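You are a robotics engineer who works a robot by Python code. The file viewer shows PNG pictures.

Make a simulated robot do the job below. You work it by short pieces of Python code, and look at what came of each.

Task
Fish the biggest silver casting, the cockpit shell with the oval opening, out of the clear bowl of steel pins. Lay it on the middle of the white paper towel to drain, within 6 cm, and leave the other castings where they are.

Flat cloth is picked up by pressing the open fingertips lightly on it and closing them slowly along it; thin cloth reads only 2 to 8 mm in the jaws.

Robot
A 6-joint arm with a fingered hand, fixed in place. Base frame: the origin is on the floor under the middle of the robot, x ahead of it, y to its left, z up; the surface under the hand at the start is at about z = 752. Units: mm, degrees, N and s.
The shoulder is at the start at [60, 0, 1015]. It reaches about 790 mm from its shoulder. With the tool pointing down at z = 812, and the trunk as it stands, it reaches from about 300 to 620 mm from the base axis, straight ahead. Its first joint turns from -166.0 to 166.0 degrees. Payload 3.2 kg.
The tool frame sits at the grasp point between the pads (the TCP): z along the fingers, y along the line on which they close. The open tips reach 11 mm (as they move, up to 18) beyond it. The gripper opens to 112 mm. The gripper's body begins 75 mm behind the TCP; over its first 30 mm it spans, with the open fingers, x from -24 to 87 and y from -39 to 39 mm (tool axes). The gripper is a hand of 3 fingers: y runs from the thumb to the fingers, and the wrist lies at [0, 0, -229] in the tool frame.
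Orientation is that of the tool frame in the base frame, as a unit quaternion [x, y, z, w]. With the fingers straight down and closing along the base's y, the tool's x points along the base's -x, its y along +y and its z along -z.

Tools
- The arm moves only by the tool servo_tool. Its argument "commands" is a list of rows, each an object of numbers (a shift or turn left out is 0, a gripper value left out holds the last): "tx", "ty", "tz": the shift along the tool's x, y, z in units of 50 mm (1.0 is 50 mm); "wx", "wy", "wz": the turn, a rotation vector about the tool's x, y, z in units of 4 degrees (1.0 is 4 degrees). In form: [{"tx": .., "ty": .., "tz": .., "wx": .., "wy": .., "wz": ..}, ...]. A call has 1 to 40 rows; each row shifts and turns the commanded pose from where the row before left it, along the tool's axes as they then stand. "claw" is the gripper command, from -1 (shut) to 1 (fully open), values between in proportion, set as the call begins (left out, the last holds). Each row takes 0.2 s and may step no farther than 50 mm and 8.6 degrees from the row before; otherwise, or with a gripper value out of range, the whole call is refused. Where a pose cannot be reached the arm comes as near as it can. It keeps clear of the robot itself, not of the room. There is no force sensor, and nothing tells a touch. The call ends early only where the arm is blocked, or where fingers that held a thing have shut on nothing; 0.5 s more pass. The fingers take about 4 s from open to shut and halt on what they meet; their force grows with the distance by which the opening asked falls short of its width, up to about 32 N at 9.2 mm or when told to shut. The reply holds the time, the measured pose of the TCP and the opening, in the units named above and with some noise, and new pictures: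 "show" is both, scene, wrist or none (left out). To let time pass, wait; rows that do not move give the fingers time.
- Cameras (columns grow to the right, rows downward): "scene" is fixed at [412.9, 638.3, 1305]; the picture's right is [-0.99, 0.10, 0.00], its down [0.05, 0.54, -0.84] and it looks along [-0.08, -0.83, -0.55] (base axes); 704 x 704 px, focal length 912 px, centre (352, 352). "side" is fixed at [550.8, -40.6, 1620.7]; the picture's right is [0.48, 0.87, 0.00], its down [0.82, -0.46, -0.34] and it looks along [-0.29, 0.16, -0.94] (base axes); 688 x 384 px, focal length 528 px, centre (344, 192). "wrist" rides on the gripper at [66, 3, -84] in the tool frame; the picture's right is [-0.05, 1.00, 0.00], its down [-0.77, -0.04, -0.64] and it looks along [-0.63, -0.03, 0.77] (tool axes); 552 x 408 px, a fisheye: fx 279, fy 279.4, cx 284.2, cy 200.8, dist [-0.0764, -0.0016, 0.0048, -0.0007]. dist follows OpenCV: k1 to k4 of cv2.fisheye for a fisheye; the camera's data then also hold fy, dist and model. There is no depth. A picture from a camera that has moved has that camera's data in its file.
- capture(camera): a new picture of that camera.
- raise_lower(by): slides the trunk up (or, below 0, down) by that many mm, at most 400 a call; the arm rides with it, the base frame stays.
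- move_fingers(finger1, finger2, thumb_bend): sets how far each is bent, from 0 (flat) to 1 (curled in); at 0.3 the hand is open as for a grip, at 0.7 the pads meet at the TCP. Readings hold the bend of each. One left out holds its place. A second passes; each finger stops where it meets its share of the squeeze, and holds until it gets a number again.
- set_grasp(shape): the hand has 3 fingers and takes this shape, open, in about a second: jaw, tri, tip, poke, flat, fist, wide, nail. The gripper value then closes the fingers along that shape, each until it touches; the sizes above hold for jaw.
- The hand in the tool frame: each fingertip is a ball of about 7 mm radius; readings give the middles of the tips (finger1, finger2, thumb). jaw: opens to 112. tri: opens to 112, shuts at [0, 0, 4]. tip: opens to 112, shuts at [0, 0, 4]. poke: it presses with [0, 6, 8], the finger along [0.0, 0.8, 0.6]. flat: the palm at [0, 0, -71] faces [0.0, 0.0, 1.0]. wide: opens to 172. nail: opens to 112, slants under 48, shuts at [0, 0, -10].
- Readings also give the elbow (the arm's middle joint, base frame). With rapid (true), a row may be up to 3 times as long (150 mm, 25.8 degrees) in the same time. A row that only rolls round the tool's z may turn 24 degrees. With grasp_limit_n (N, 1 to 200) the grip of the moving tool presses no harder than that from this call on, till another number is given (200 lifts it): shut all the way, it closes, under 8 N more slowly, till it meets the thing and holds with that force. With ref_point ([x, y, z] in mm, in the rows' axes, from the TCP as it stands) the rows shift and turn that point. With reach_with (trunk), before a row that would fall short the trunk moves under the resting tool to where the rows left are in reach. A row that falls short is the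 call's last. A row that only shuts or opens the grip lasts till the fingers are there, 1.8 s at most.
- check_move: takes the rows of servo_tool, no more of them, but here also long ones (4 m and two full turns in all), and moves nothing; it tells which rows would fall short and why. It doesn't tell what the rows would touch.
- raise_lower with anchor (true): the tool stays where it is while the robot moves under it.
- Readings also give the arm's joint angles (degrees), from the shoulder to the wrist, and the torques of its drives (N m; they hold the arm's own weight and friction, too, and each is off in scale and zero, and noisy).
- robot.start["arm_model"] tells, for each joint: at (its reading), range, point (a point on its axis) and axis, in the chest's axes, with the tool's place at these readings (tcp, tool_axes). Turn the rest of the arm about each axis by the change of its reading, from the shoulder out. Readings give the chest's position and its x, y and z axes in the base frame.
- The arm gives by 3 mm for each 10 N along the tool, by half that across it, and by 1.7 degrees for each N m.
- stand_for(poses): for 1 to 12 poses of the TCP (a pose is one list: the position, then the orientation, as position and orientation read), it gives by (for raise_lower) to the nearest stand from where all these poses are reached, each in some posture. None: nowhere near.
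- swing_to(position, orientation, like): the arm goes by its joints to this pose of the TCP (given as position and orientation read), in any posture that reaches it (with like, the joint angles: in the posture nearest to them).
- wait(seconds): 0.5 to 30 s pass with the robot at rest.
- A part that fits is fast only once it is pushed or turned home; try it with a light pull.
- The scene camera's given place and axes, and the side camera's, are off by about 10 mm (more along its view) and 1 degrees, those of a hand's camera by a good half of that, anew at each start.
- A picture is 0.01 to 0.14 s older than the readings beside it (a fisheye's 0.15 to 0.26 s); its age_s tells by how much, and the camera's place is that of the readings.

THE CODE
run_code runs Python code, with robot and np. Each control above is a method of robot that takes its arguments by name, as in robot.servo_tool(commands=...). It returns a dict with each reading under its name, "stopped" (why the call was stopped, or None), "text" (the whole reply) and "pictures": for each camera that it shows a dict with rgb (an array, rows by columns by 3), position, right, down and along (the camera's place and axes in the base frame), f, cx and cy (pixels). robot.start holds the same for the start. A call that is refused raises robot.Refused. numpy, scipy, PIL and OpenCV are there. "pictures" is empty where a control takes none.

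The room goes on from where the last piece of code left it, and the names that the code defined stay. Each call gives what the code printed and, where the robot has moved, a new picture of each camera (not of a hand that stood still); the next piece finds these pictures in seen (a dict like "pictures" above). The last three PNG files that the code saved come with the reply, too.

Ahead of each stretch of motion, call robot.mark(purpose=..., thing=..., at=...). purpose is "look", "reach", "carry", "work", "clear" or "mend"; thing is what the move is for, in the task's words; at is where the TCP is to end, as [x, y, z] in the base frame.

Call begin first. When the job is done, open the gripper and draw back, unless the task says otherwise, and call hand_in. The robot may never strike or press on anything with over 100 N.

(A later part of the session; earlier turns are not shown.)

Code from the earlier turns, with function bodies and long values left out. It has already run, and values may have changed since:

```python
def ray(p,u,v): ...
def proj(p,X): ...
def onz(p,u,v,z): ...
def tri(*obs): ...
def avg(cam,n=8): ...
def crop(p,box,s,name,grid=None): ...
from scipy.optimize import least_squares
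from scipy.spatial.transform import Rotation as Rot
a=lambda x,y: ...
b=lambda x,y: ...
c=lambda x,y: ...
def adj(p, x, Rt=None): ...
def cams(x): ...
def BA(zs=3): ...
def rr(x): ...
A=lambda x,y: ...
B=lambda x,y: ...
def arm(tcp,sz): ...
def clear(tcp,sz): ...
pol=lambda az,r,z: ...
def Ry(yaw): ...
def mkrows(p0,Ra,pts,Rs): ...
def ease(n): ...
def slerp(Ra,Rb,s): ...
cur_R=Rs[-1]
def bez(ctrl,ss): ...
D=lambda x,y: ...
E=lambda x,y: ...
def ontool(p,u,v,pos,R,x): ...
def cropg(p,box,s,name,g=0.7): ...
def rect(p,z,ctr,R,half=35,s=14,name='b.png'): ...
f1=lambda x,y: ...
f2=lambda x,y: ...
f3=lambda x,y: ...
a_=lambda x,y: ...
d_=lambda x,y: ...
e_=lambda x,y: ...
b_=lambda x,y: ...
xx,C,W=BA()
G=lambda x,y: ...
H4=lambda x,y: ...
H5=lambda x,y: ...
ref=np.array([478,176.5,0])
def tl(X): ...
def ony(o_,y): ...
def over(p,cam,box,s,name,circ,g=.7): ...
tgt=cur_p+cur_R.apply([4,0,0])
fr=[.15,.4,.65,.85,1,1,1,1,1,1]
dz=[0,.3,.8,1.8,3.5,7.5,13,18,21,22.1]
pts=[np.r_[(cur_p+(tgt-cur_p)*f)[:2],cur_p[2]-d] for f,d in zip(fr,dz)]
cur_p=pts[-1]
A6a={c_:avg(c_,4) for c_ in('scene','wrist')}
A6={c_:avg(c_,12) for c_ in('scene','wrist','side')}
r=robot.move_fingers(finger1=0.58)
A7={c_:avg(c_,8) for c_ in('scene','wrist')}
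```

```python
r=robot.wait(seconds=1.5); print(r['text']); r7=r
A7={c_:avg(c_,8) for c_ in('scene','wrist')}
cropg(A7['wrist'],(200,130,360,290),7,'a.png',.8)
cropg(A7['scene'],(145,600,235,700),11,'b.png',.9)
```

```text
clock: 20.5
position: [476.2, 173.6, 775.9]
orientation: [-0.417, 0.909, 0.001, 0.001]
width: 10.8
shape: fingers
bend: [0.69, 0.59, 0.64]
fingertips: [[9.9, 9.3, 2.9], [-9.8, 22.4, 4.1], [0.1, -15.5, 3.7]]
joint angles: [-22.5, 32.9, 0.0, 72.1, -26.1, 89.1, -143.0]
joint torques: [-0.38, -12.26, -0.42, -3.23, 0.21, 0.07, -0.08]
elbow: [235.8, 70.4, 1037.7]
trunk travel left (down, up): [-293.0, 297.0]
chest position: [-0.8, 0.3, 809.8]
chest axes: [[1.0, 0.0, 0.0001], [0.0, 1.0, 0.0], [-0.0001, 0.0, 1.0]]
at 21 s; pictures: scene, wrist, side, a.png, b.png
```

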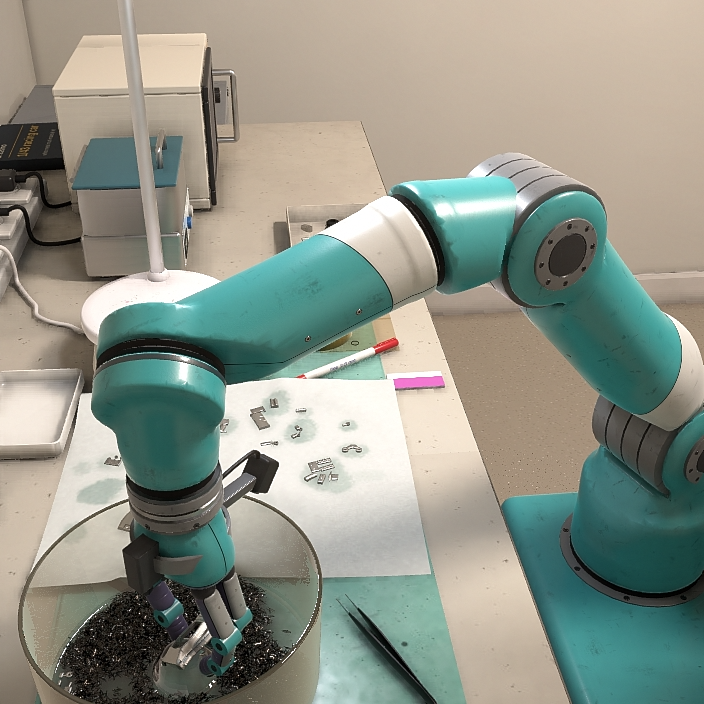

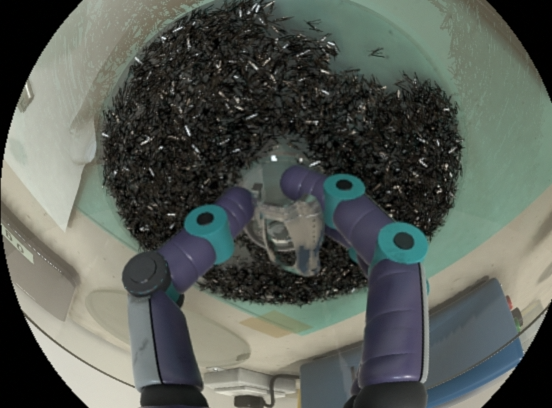

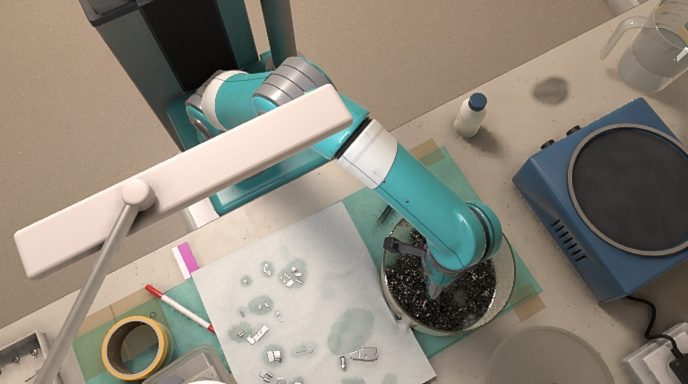

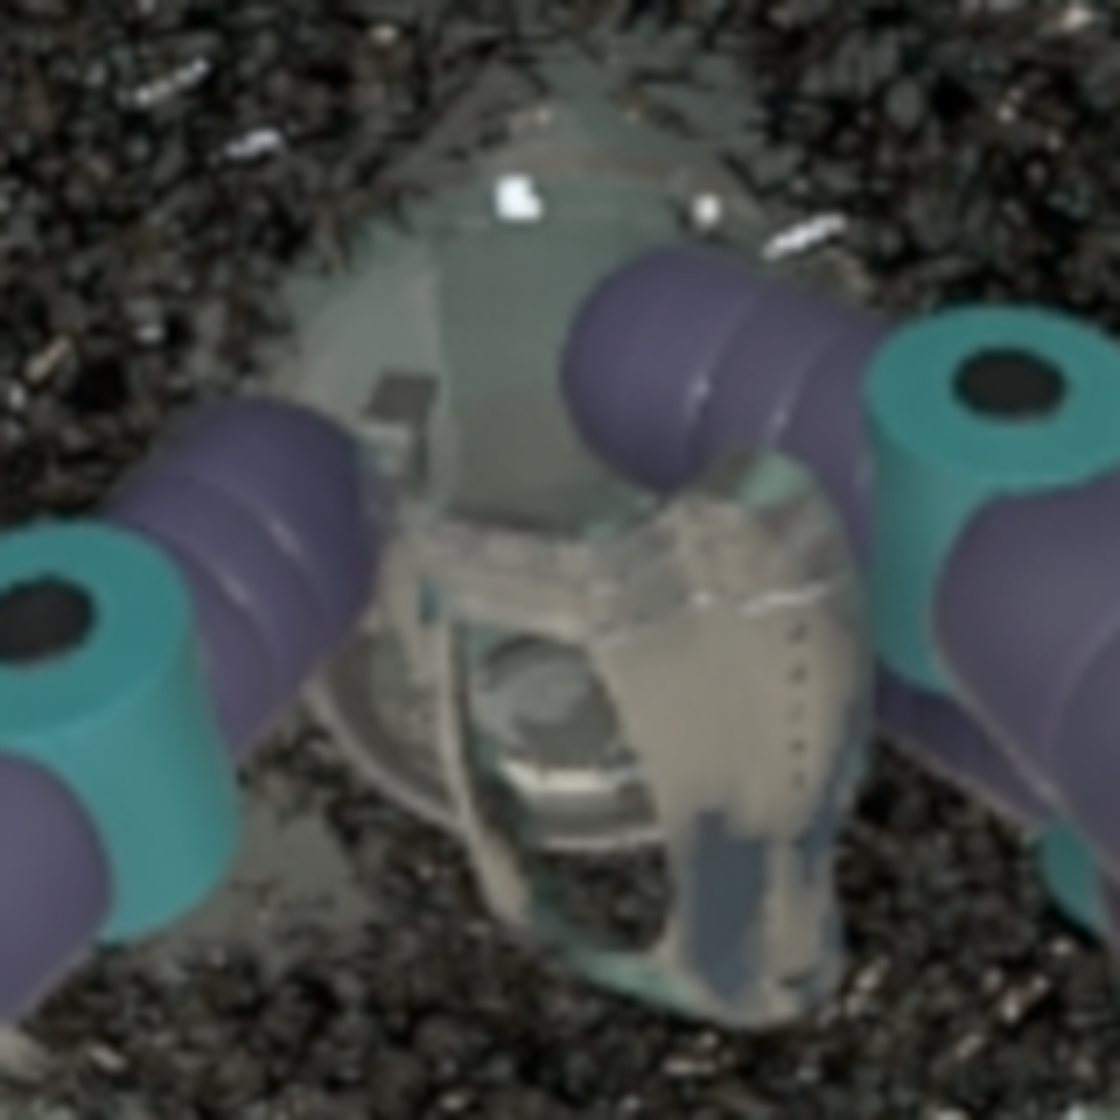

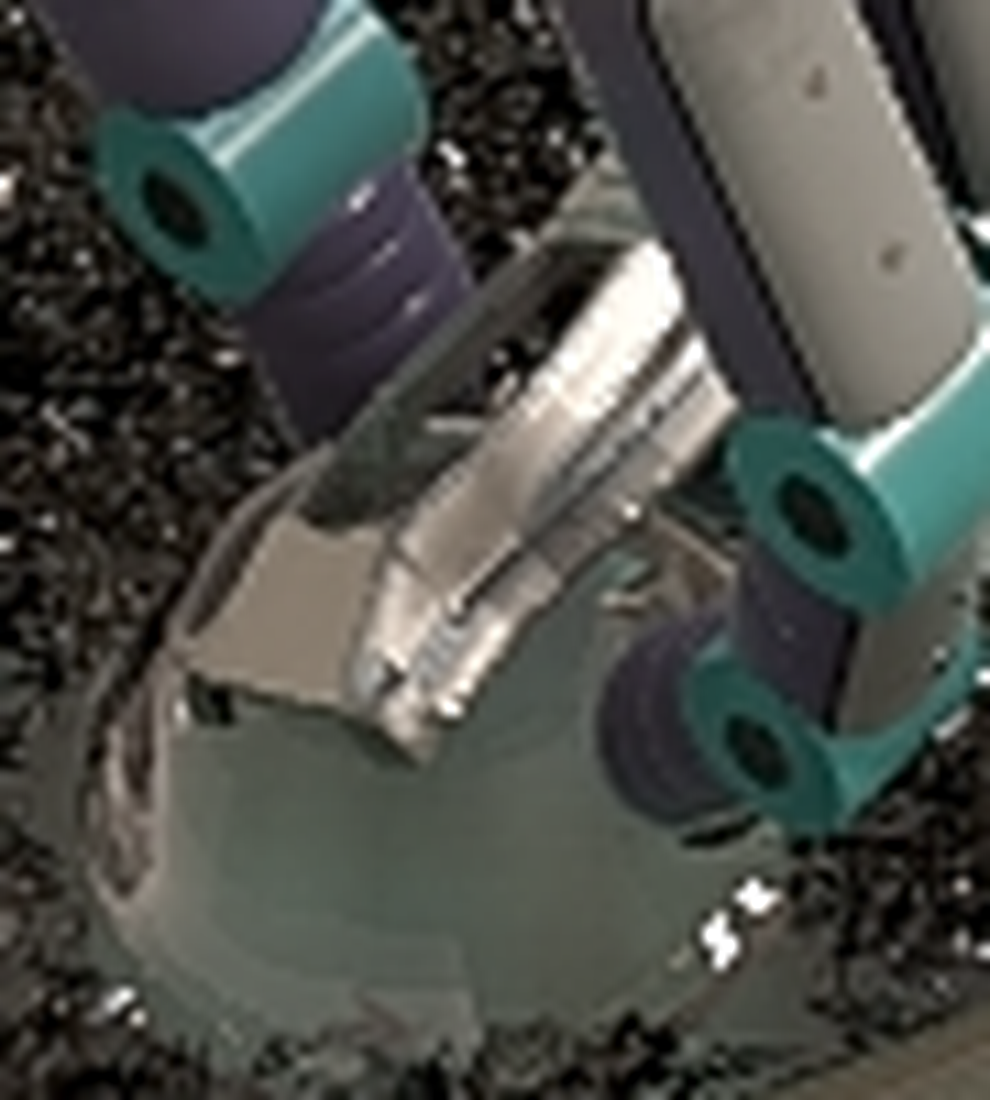

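```python
r=robot.move_fingers(finger1=0.56); print(r['text']); r7=r
A7={c_:avg(c_,8) for c_ in('scene','wrist')}
cropg(A7['wrist'],(200,130,360,290),7,'a.png',.8)
cropg(A7['scene'],(145,600,235,700),11,'b.png',.9)
```

```text
clock: 21.5
position: [476.2, 173.6, 775.9]
orientation: [-0.417, 0.909, 0.001, 0.001]
width: 16.1
shape: fingers
bend: [0.65, 0.59, 0.64]
fingertips: [[10.0, 14.1, 3.2], [-9.8, 22.4, 4.1], [0.1, -15.5, 3.7]]
joint angles: [-22.5, 32.9, 0.0, 72.1, -26.1, 89.1, -143.0]
joint torques: [-0.36, -12.2, -0.36, -3.2, 0.21, 0.08, -0.09]
elbow: [235.8, 70.4, 1037.7]
trunk travel left (down, up): [-293.0, 297.0]
chest position: [-0.8, 0.3, 809.8]
chest axes: [[1.0, 0.0, 0.0001], [0.0, 1.0, 0.0], [-0.0001, 0.0, 1.0]]
at 22 s; pictures: scene, wrist, side, a.png, b.png
```

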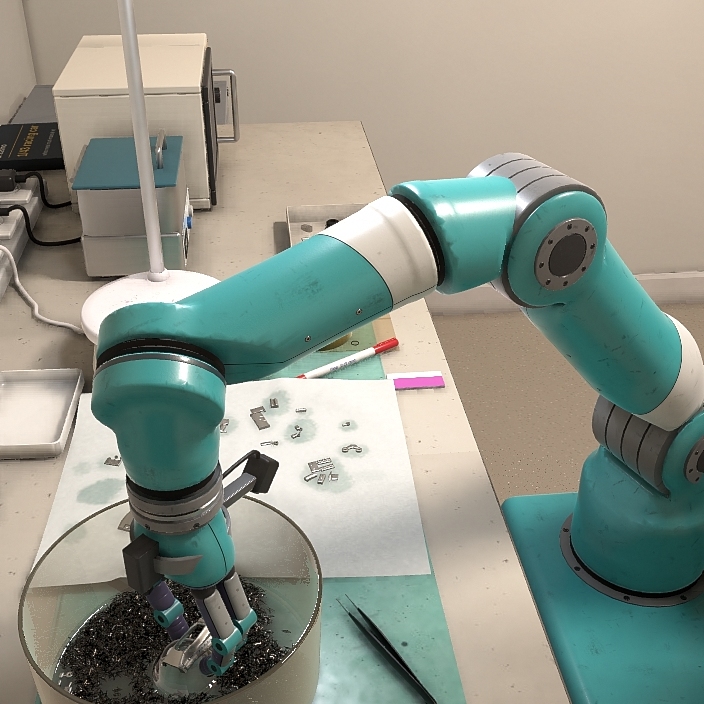

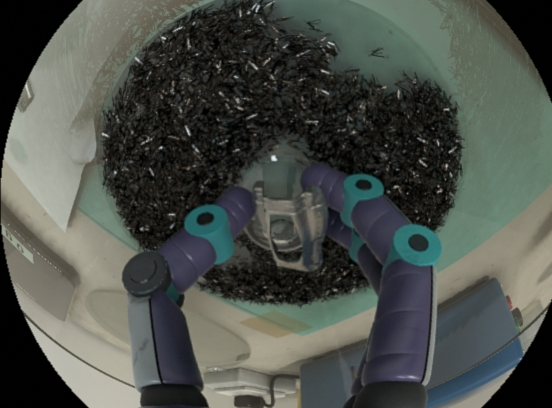

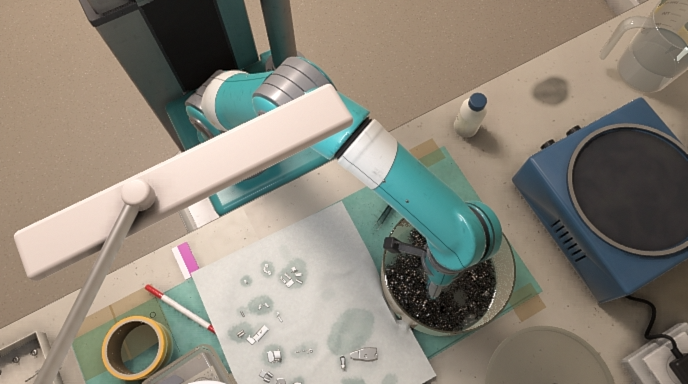

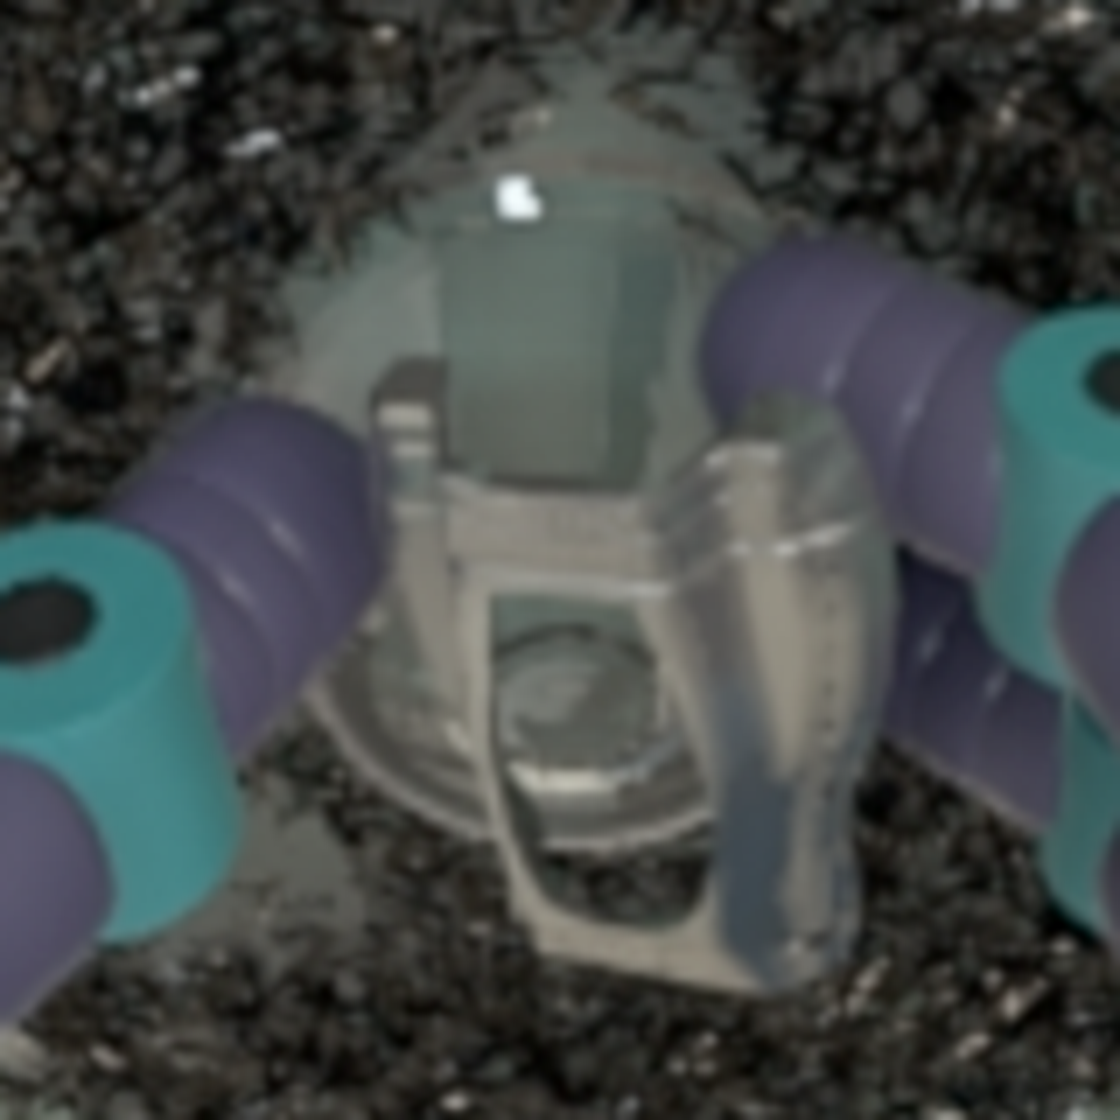

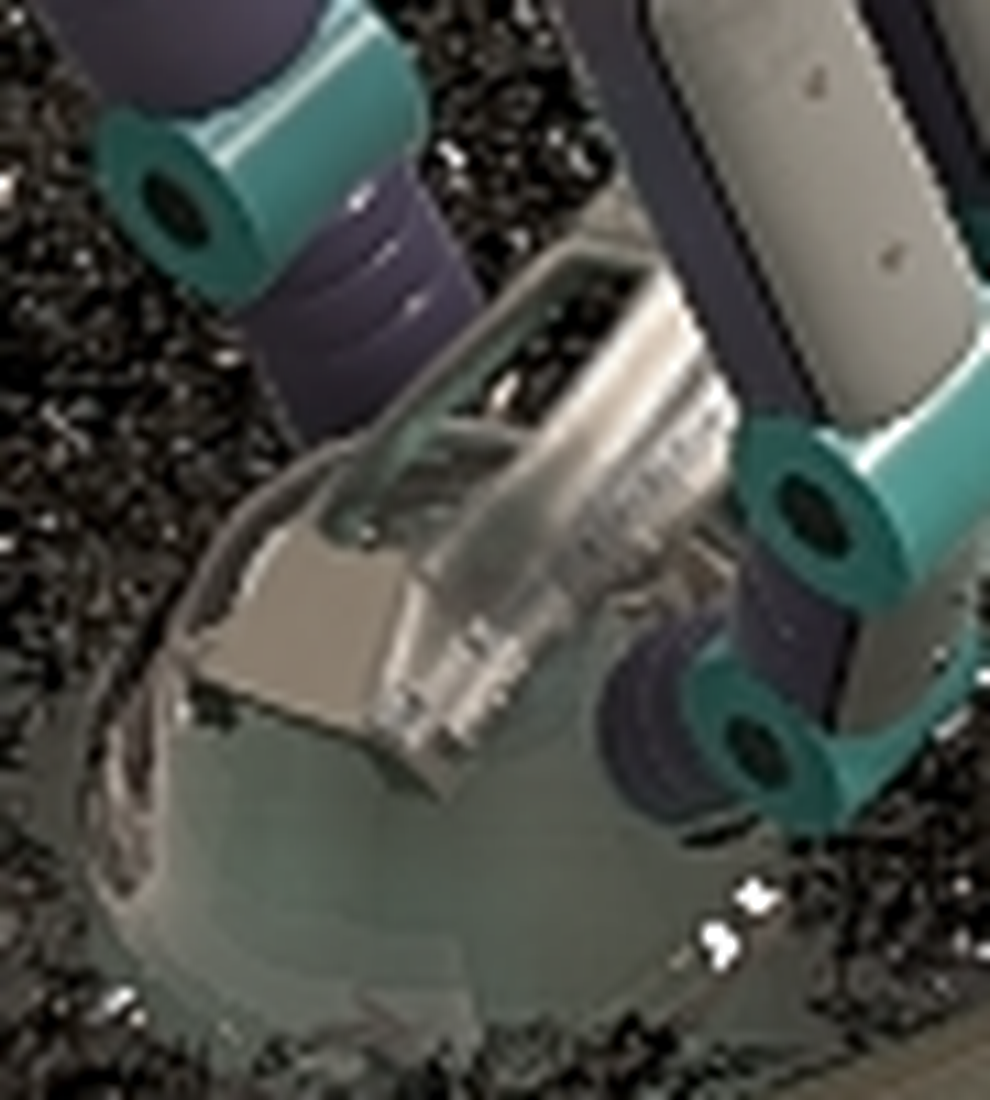

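```python
r=robot.servo_tool(commands=[{}],claw=-0.25); print(r['text']); r8=r
A8={c_:avg(c_,10) for c_ in('scene','wrist')}
cropg(A8['wrist'],(200,130,360,290),7,'a.png',.8)
cropg(A8['scene'],(145,600,235,700),11,'b.png',.9)
```

```text
clock: 25.2
position: [476.3, 173.9, 775.4]
orientation: [-0.417, 0.909, 0.001, 0.001]
width: 42.5
shape: jaw
bend: [0.56, 0.54, 0.55]
fingertips: [[9.7, 26.9, 3.7], [-9.0, 28.3, 4.1], [-0.6, -29.3, 2.7]]
joint angles: [-22.5, 33.0, 0.0, 72.1, -26.0, 89.0, -143.0]
joint torques: [0.0, -12.86, -0.45, -3.34, 0.0, 0.05, -0.09]
elbow: [235.8, 70.4, 1037.7]
joints allow a turn about the tool's z of: [310.0, -30.0]
trunk travel left (down, up): [-293.0, 297.0]
chest position: [-0.7, 0.4, 809.8]
chest axes: [[1.0, 0.0001, 0.0], [-0.0001, 1.0, -0.0001], [0.0, 0.0001, 1.0]]
at 26 s; pictures: scene, wrist, side, a.png, b.png
```

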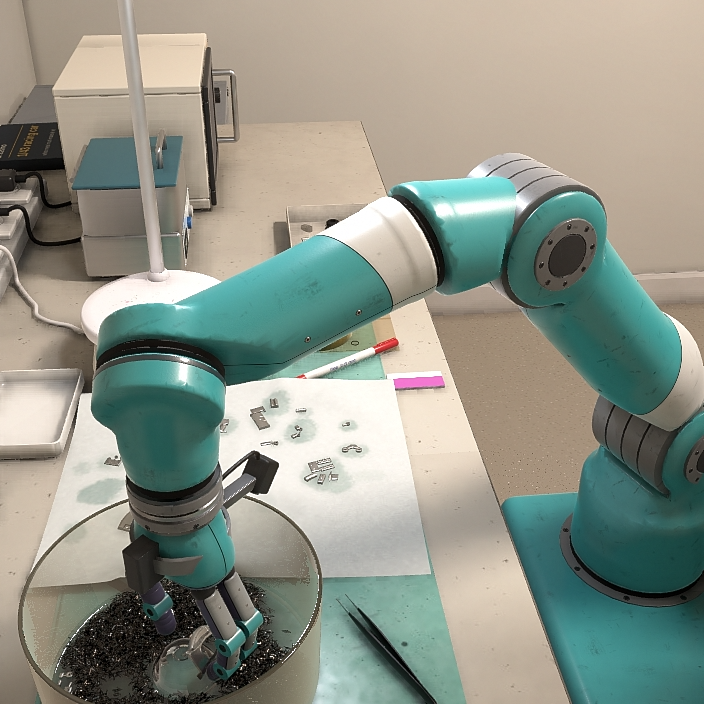

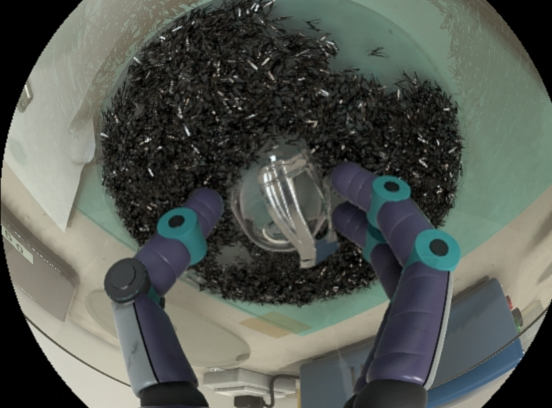

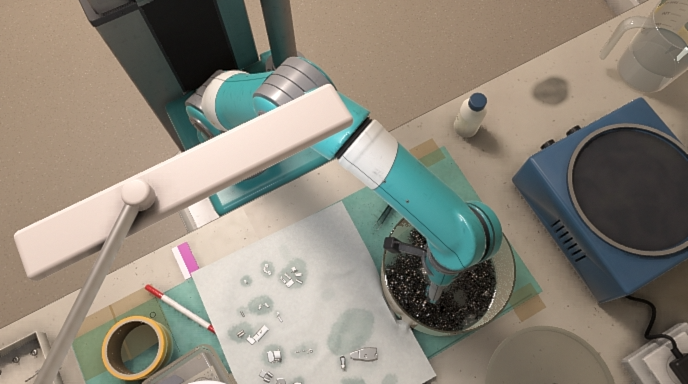

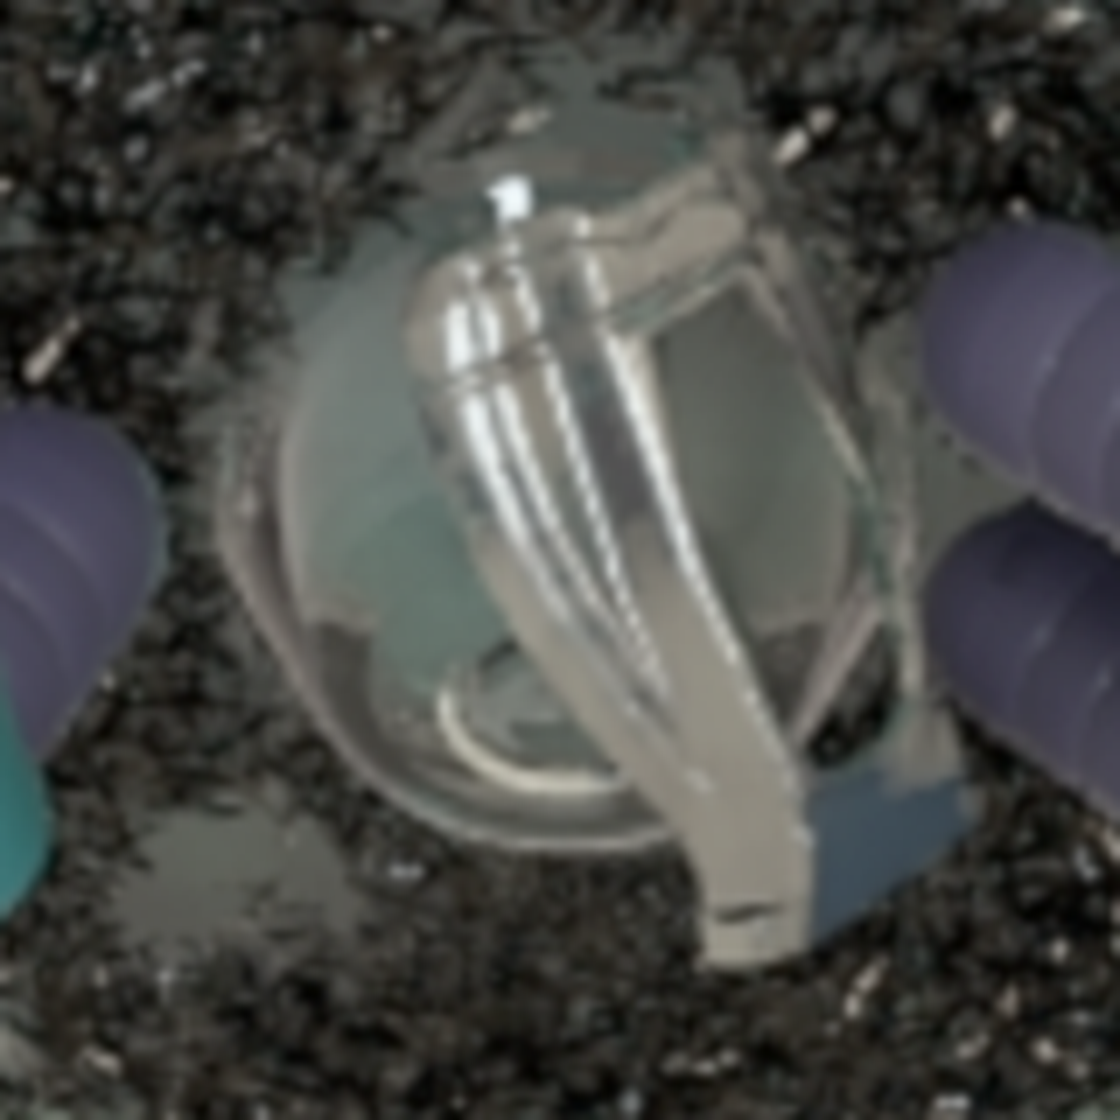

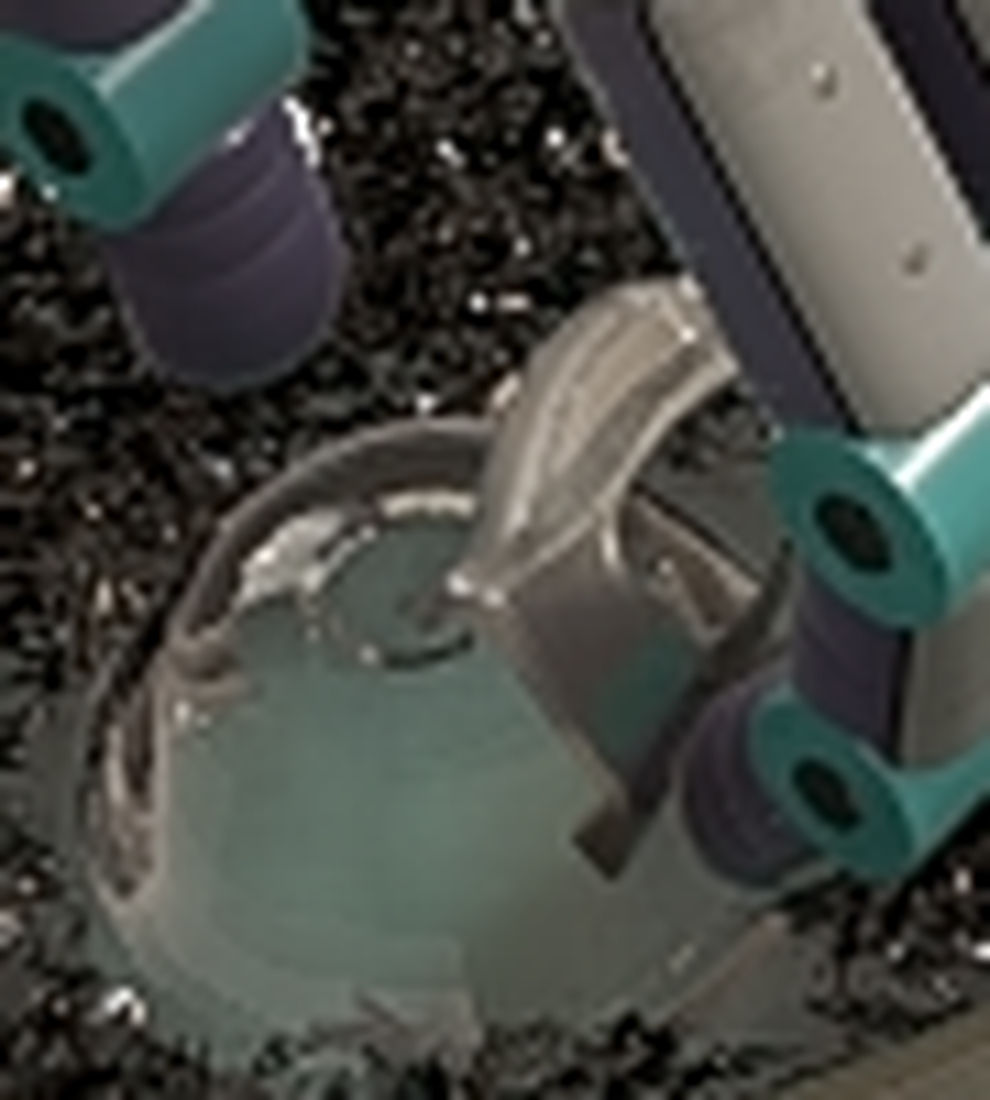

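```python
R8=Rot.from_quat(r8['orientation']); w8=adj(A8['wrist'],xx[12:18],R8)
G2=lambda x,y:(C['sc'],145+x/11,600+y/11); H8=lambda x,y:(w8,200+x/7,130+y/7)
for nm,o in [('FL',[G2(485,605),H8(805,950)]),('FR',[G2(615,800),H8(975,822)]),('FLb',[G2(450,585),H8(702,965)]),('oRL',[G2(735,375),H8(650,337)]),('f2',[G2(780,785),H8(1033,613)]),('th',[G2(235,285),H8(42,525)]),('ring',[G2(412,592),H8(555,700)])]:
    X,e=tri(*o);print(nm,X,e,tl(X))
print([tl(t) for t in np.array(r8['position'])+R8.apply(r8['fingertips'])])
M={'oRL':(8.4,-3.8,778.3),'oRR':(8.4,3.8,778.3),'RL':(16,-5,778.5),'RR':(16,5,778.5),'FL':(-27,-8,776.8),'FR':(-27,8,776.8),'FLb':(-27.5,-11,771.5),'FRb':(-27.5,11,771.5),'RLb':(15,-11,767),'RRb':(15,11,767),'WL':(2,-13.4,768),'WR':(2,13.4,768),'shL':(0,-11.5,772),'shR':(0,11.5,772),'oL':(-10,-6,777),'oR':(-10,6,777),'NL':(-19,-10,770.5),'NR':(-19,10,770.5),'c':(-5,0,773)}
Rg=cur_R
def tw(v): 
    X=ref+Rg.apply([v[0],v[1],0]);X[2]=v[2];return X
MW={k:tw(v)-tw(M['c']) for k,v in M.items()}
def fit(obs,x0):
    f=lambda x:np.concatenate([proj(p,x[:3]+Rot.from_rotvec(x[3:]).apply(MW[k]))[0]-[u,v] for k,(p,u,v) in obs])
    s=least_squares(f,x0,loss='soft_l1');print(s.fun.reshape(-1,2).round(1).tolist());return s.x
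xs=fit([('FL',G2(485,605)),('FR',G2(615,800)),('FRb',G2(610,880)),('oRL',G2(735,375)),('FL',H8(805,950)),('FR',H8(975,822)),('FLb',H8(702,965)),('oRL',H8(650,337)),('oRR',H8(738,283)),('RR',H8(715,165))],np.r_[tw((-5,8,770)),0,0,0])
Rs_=Rot.from_rotvec(xs[3:])
for k in MW: print(k,tl(xs[:3]+Rs_.apply(MW[k])))
print(np.degrees(Rg.inv().apply(xs[3:])))
cropg(A8['scene'],(120,560,290,704),6,'b.png',.8)
```

```text
FL [480.9 198.7 785.6] [0.9, 0.9] [-18.7  12.2 785.6]
FR [473.2 206.9 775.8] [0.7, 0.7] [-20.   23.4 775.8]
FLb [484.5 195.7 785.4] [2.4, 2.4] [-18.8   7.6 785.4]
oRL [466.3 169.5 770.3] [0.2, 0.2] [ 12.9   4.3 770.3]
f2 [463.5 201.3 768.6] [0.7, 0.7] [ -9.4  27.1 768.6]
th [500.9 155.5 768.2] [1.1, 1.1] [  1.  -31.1 768.2]
ring [487.5 184.8 770.6] [0.9, 0.9] [-12.5  -1.8 770.6]
[array([ 12.7,  26.5, 771.7]), array([ -6. ,  27.9, 771.4]), array([  2.5, -29.7, 772.7])]
[[-2.3, -1.4], [-0.6, -0.5], [-3.4, -0.3], [-1.2, 0.3], [-0.2, -0.6], [0.6, -3.1], [1.5, 0.2], [-0.3, 0.7], [1.4, 0.6], [0.0, -2.2]]
oRL [ 12.4   4.  770.1]
oRR [ 12.1   9.6 764.9]
RL [ 19.    0.8 768. ]
RR [ 18.7   8.1 761.3]
FL [-18.8  11.3 785.8]
FR [-19.3  23.1 775. ]
FLb [-21.8   6.1 784.8]
FRb [-22.5  22.3 769.9]
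RLb [ 12.6 -10.2 765.3]
RRb [ 11.8   6.  750.4]
WL [  2.   -7.2 772.6]
WR [  1.1  12.5 754.5]
shL [  2.2  -2.8 774.6]
shR [  1.4  14.2 759.1]
oL [ -4.1   7.5 778. ]
oR [ -4.5  16.3 769.8]
NL [-15.    3.5 780.1]
NR [-15.7  18.2 766.6]
c [ -2.    7.9 769.4]
[ 620.73773731 -437.65990833 -140.00421509]
at 26 s; pictures: b.png
```

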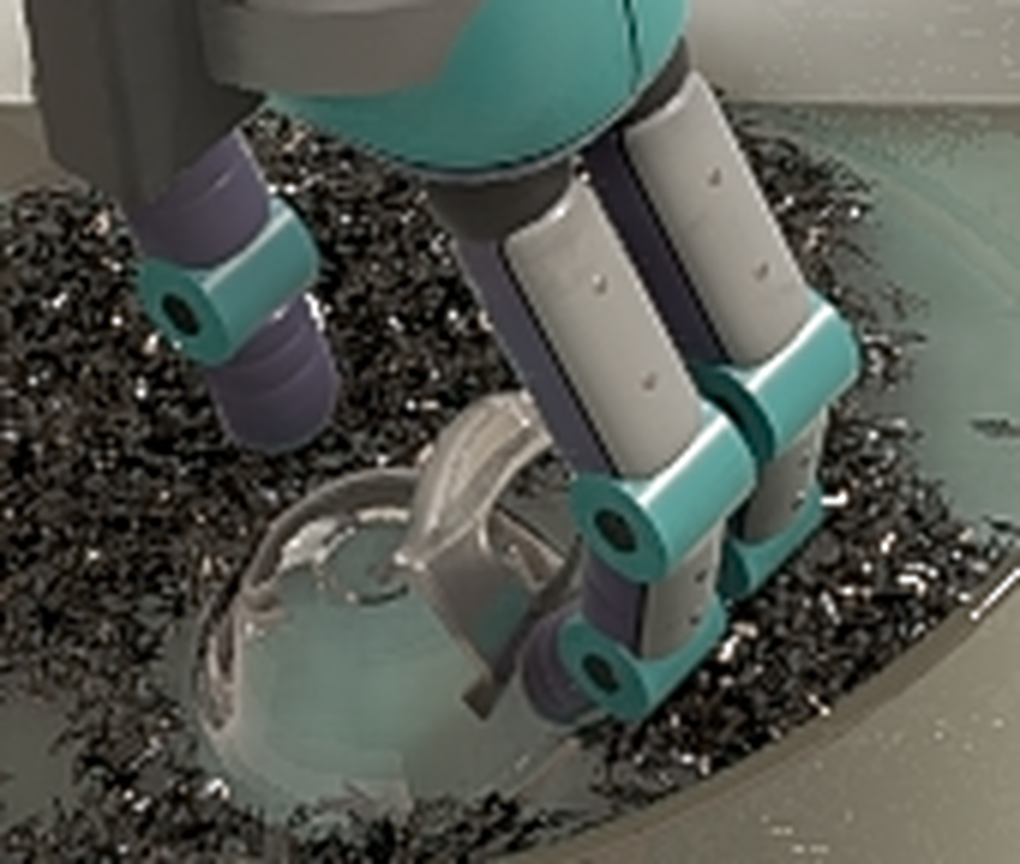

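```python
r=robot.servo_tool(commands=[{}],claw=0.25); print(r['text']); r9=r
A9={c_:avg(c_,10) for c_ in('scene','wrist')}
cropg(A9['wrist'],(200,130,360,290),7,'a.png',.8)
cropg(A9['scene'],(145,600,245,704),10,'b.png',.9)
```

```text
clock: 28.6
position: [476.3, 173.8, 775.5]
orientation: [-0.417, 0.909, 0.001, 0.001]
width: 67.2
shape: jaw
bend: [0.46, 0.45, 0.46]
fingertips: [[10.1, 41.5, 3.8], [-9.8, 39.9, 3.8], [0.2, -43.1, 3.9]]
joint angles: [-22.5, 33.0, 0.0, 72.1, -26.0, 89.0, -143.0]
joint torques: [-0.01, -12.82, -0.3, -3.34, 0.02, 0.06, -0.08]
elbow: [235.8, 70.4, 1037.7]
joints allow a turn about the tool's z of: [310.0, -30.0]
trunk travel left (down, up): [-293.0, 297.0]
chest position: [-0.7, 0.4, 809.8]
chest axes: [[1.0, 0.0, 0.0], [0.0, 1.0, -0.0001], [0.0, 0.0001, 1.0]]
at 29 s; pictures: scene, wrist, side, a.png, b.png
```

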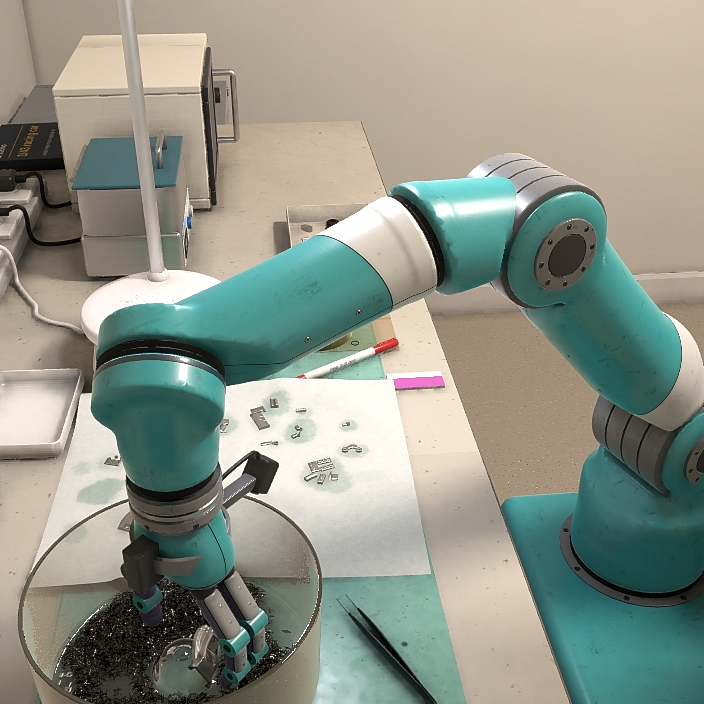

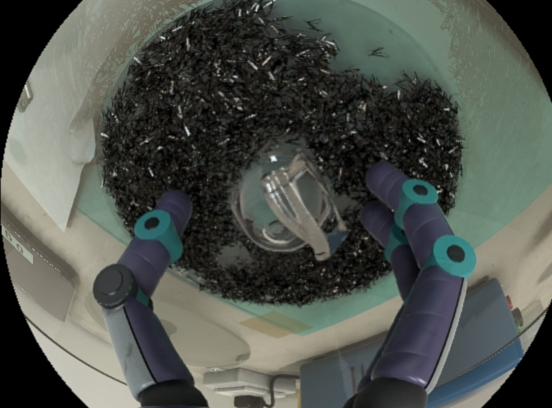

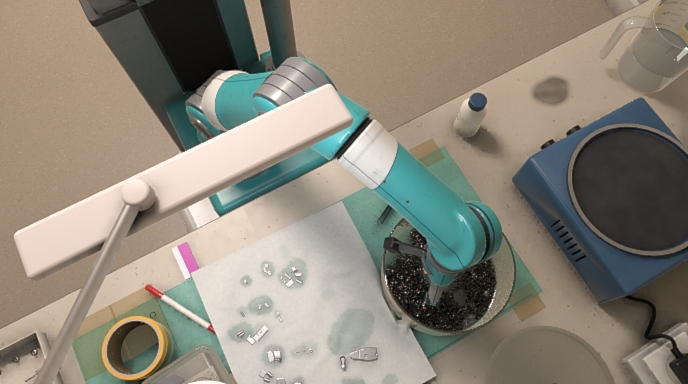

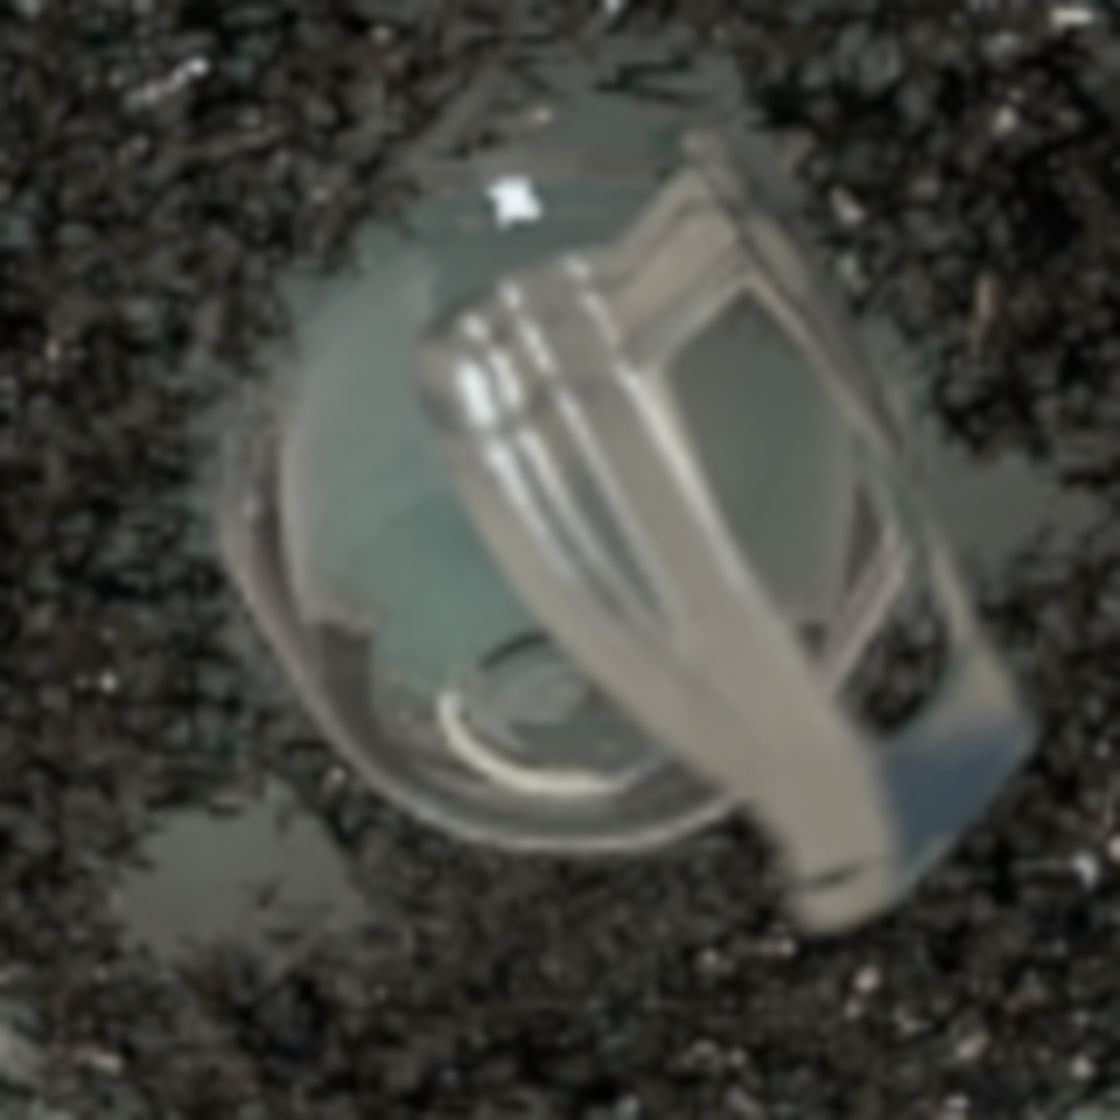

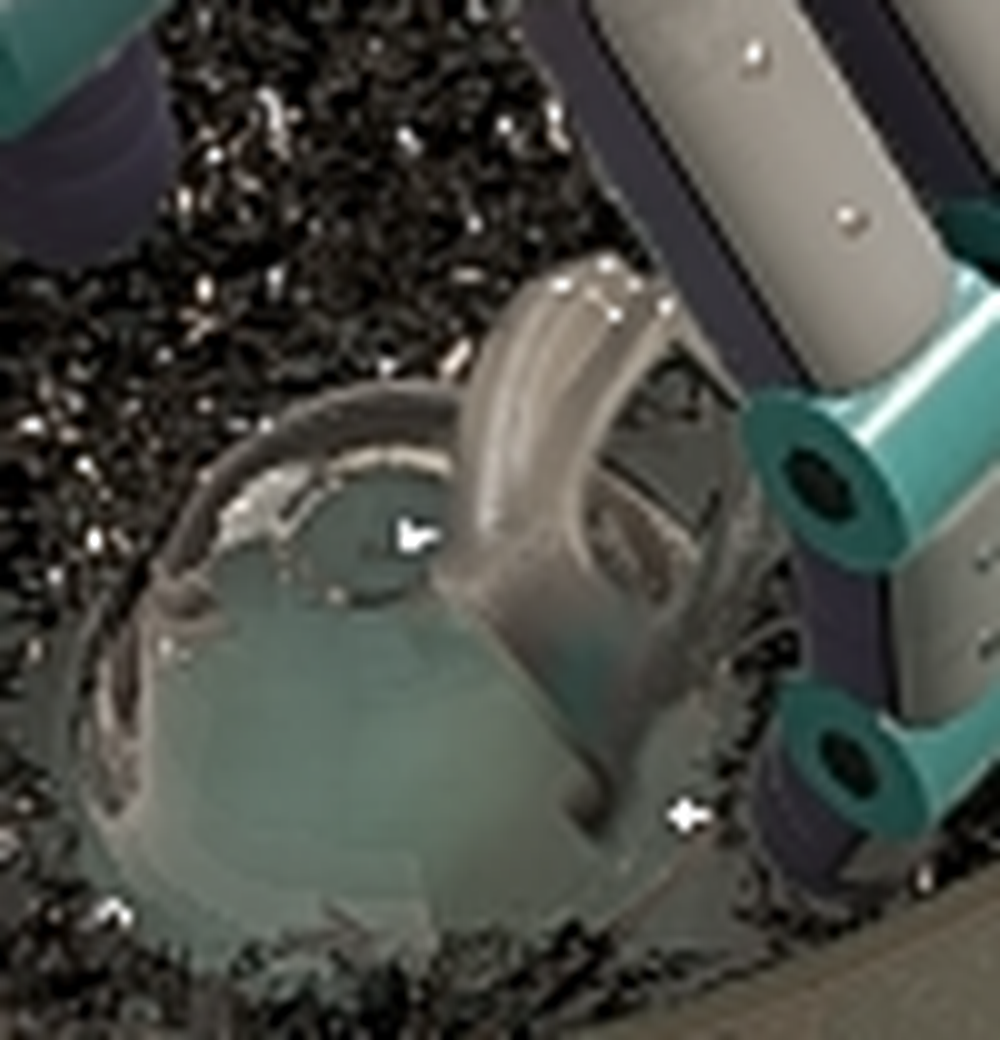

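```python
import time
time.sleep(1.5)
B1={c_:avg(c_,8) for c_ in('scene','wrist')}
time.sleep(1.5)
A9={c_:avg(c_,10) for c_ in('scene','wrist','side')}
d=np.abs(B1['wrist']['rgb'].astype(float)-A9['wrist']['rgb']).mean(2);print(d[150:260,250:350].mean(),d[150:260,250:350].max(),d[20:120,150:250].mean())
cropg(A9['wrist'],(200,130,360,290),7,'a.png',.8)
cropg(A9['scene'],(145,600,245,704),10,'b.png',.9)
cropg(A9['side'],(400,240,480,320),12,'c.png',.8)
```

```text
1.7459696969696967 16.333333333333332 1.3291
at 34 s; pictures: a.png, b.png, c.png
```

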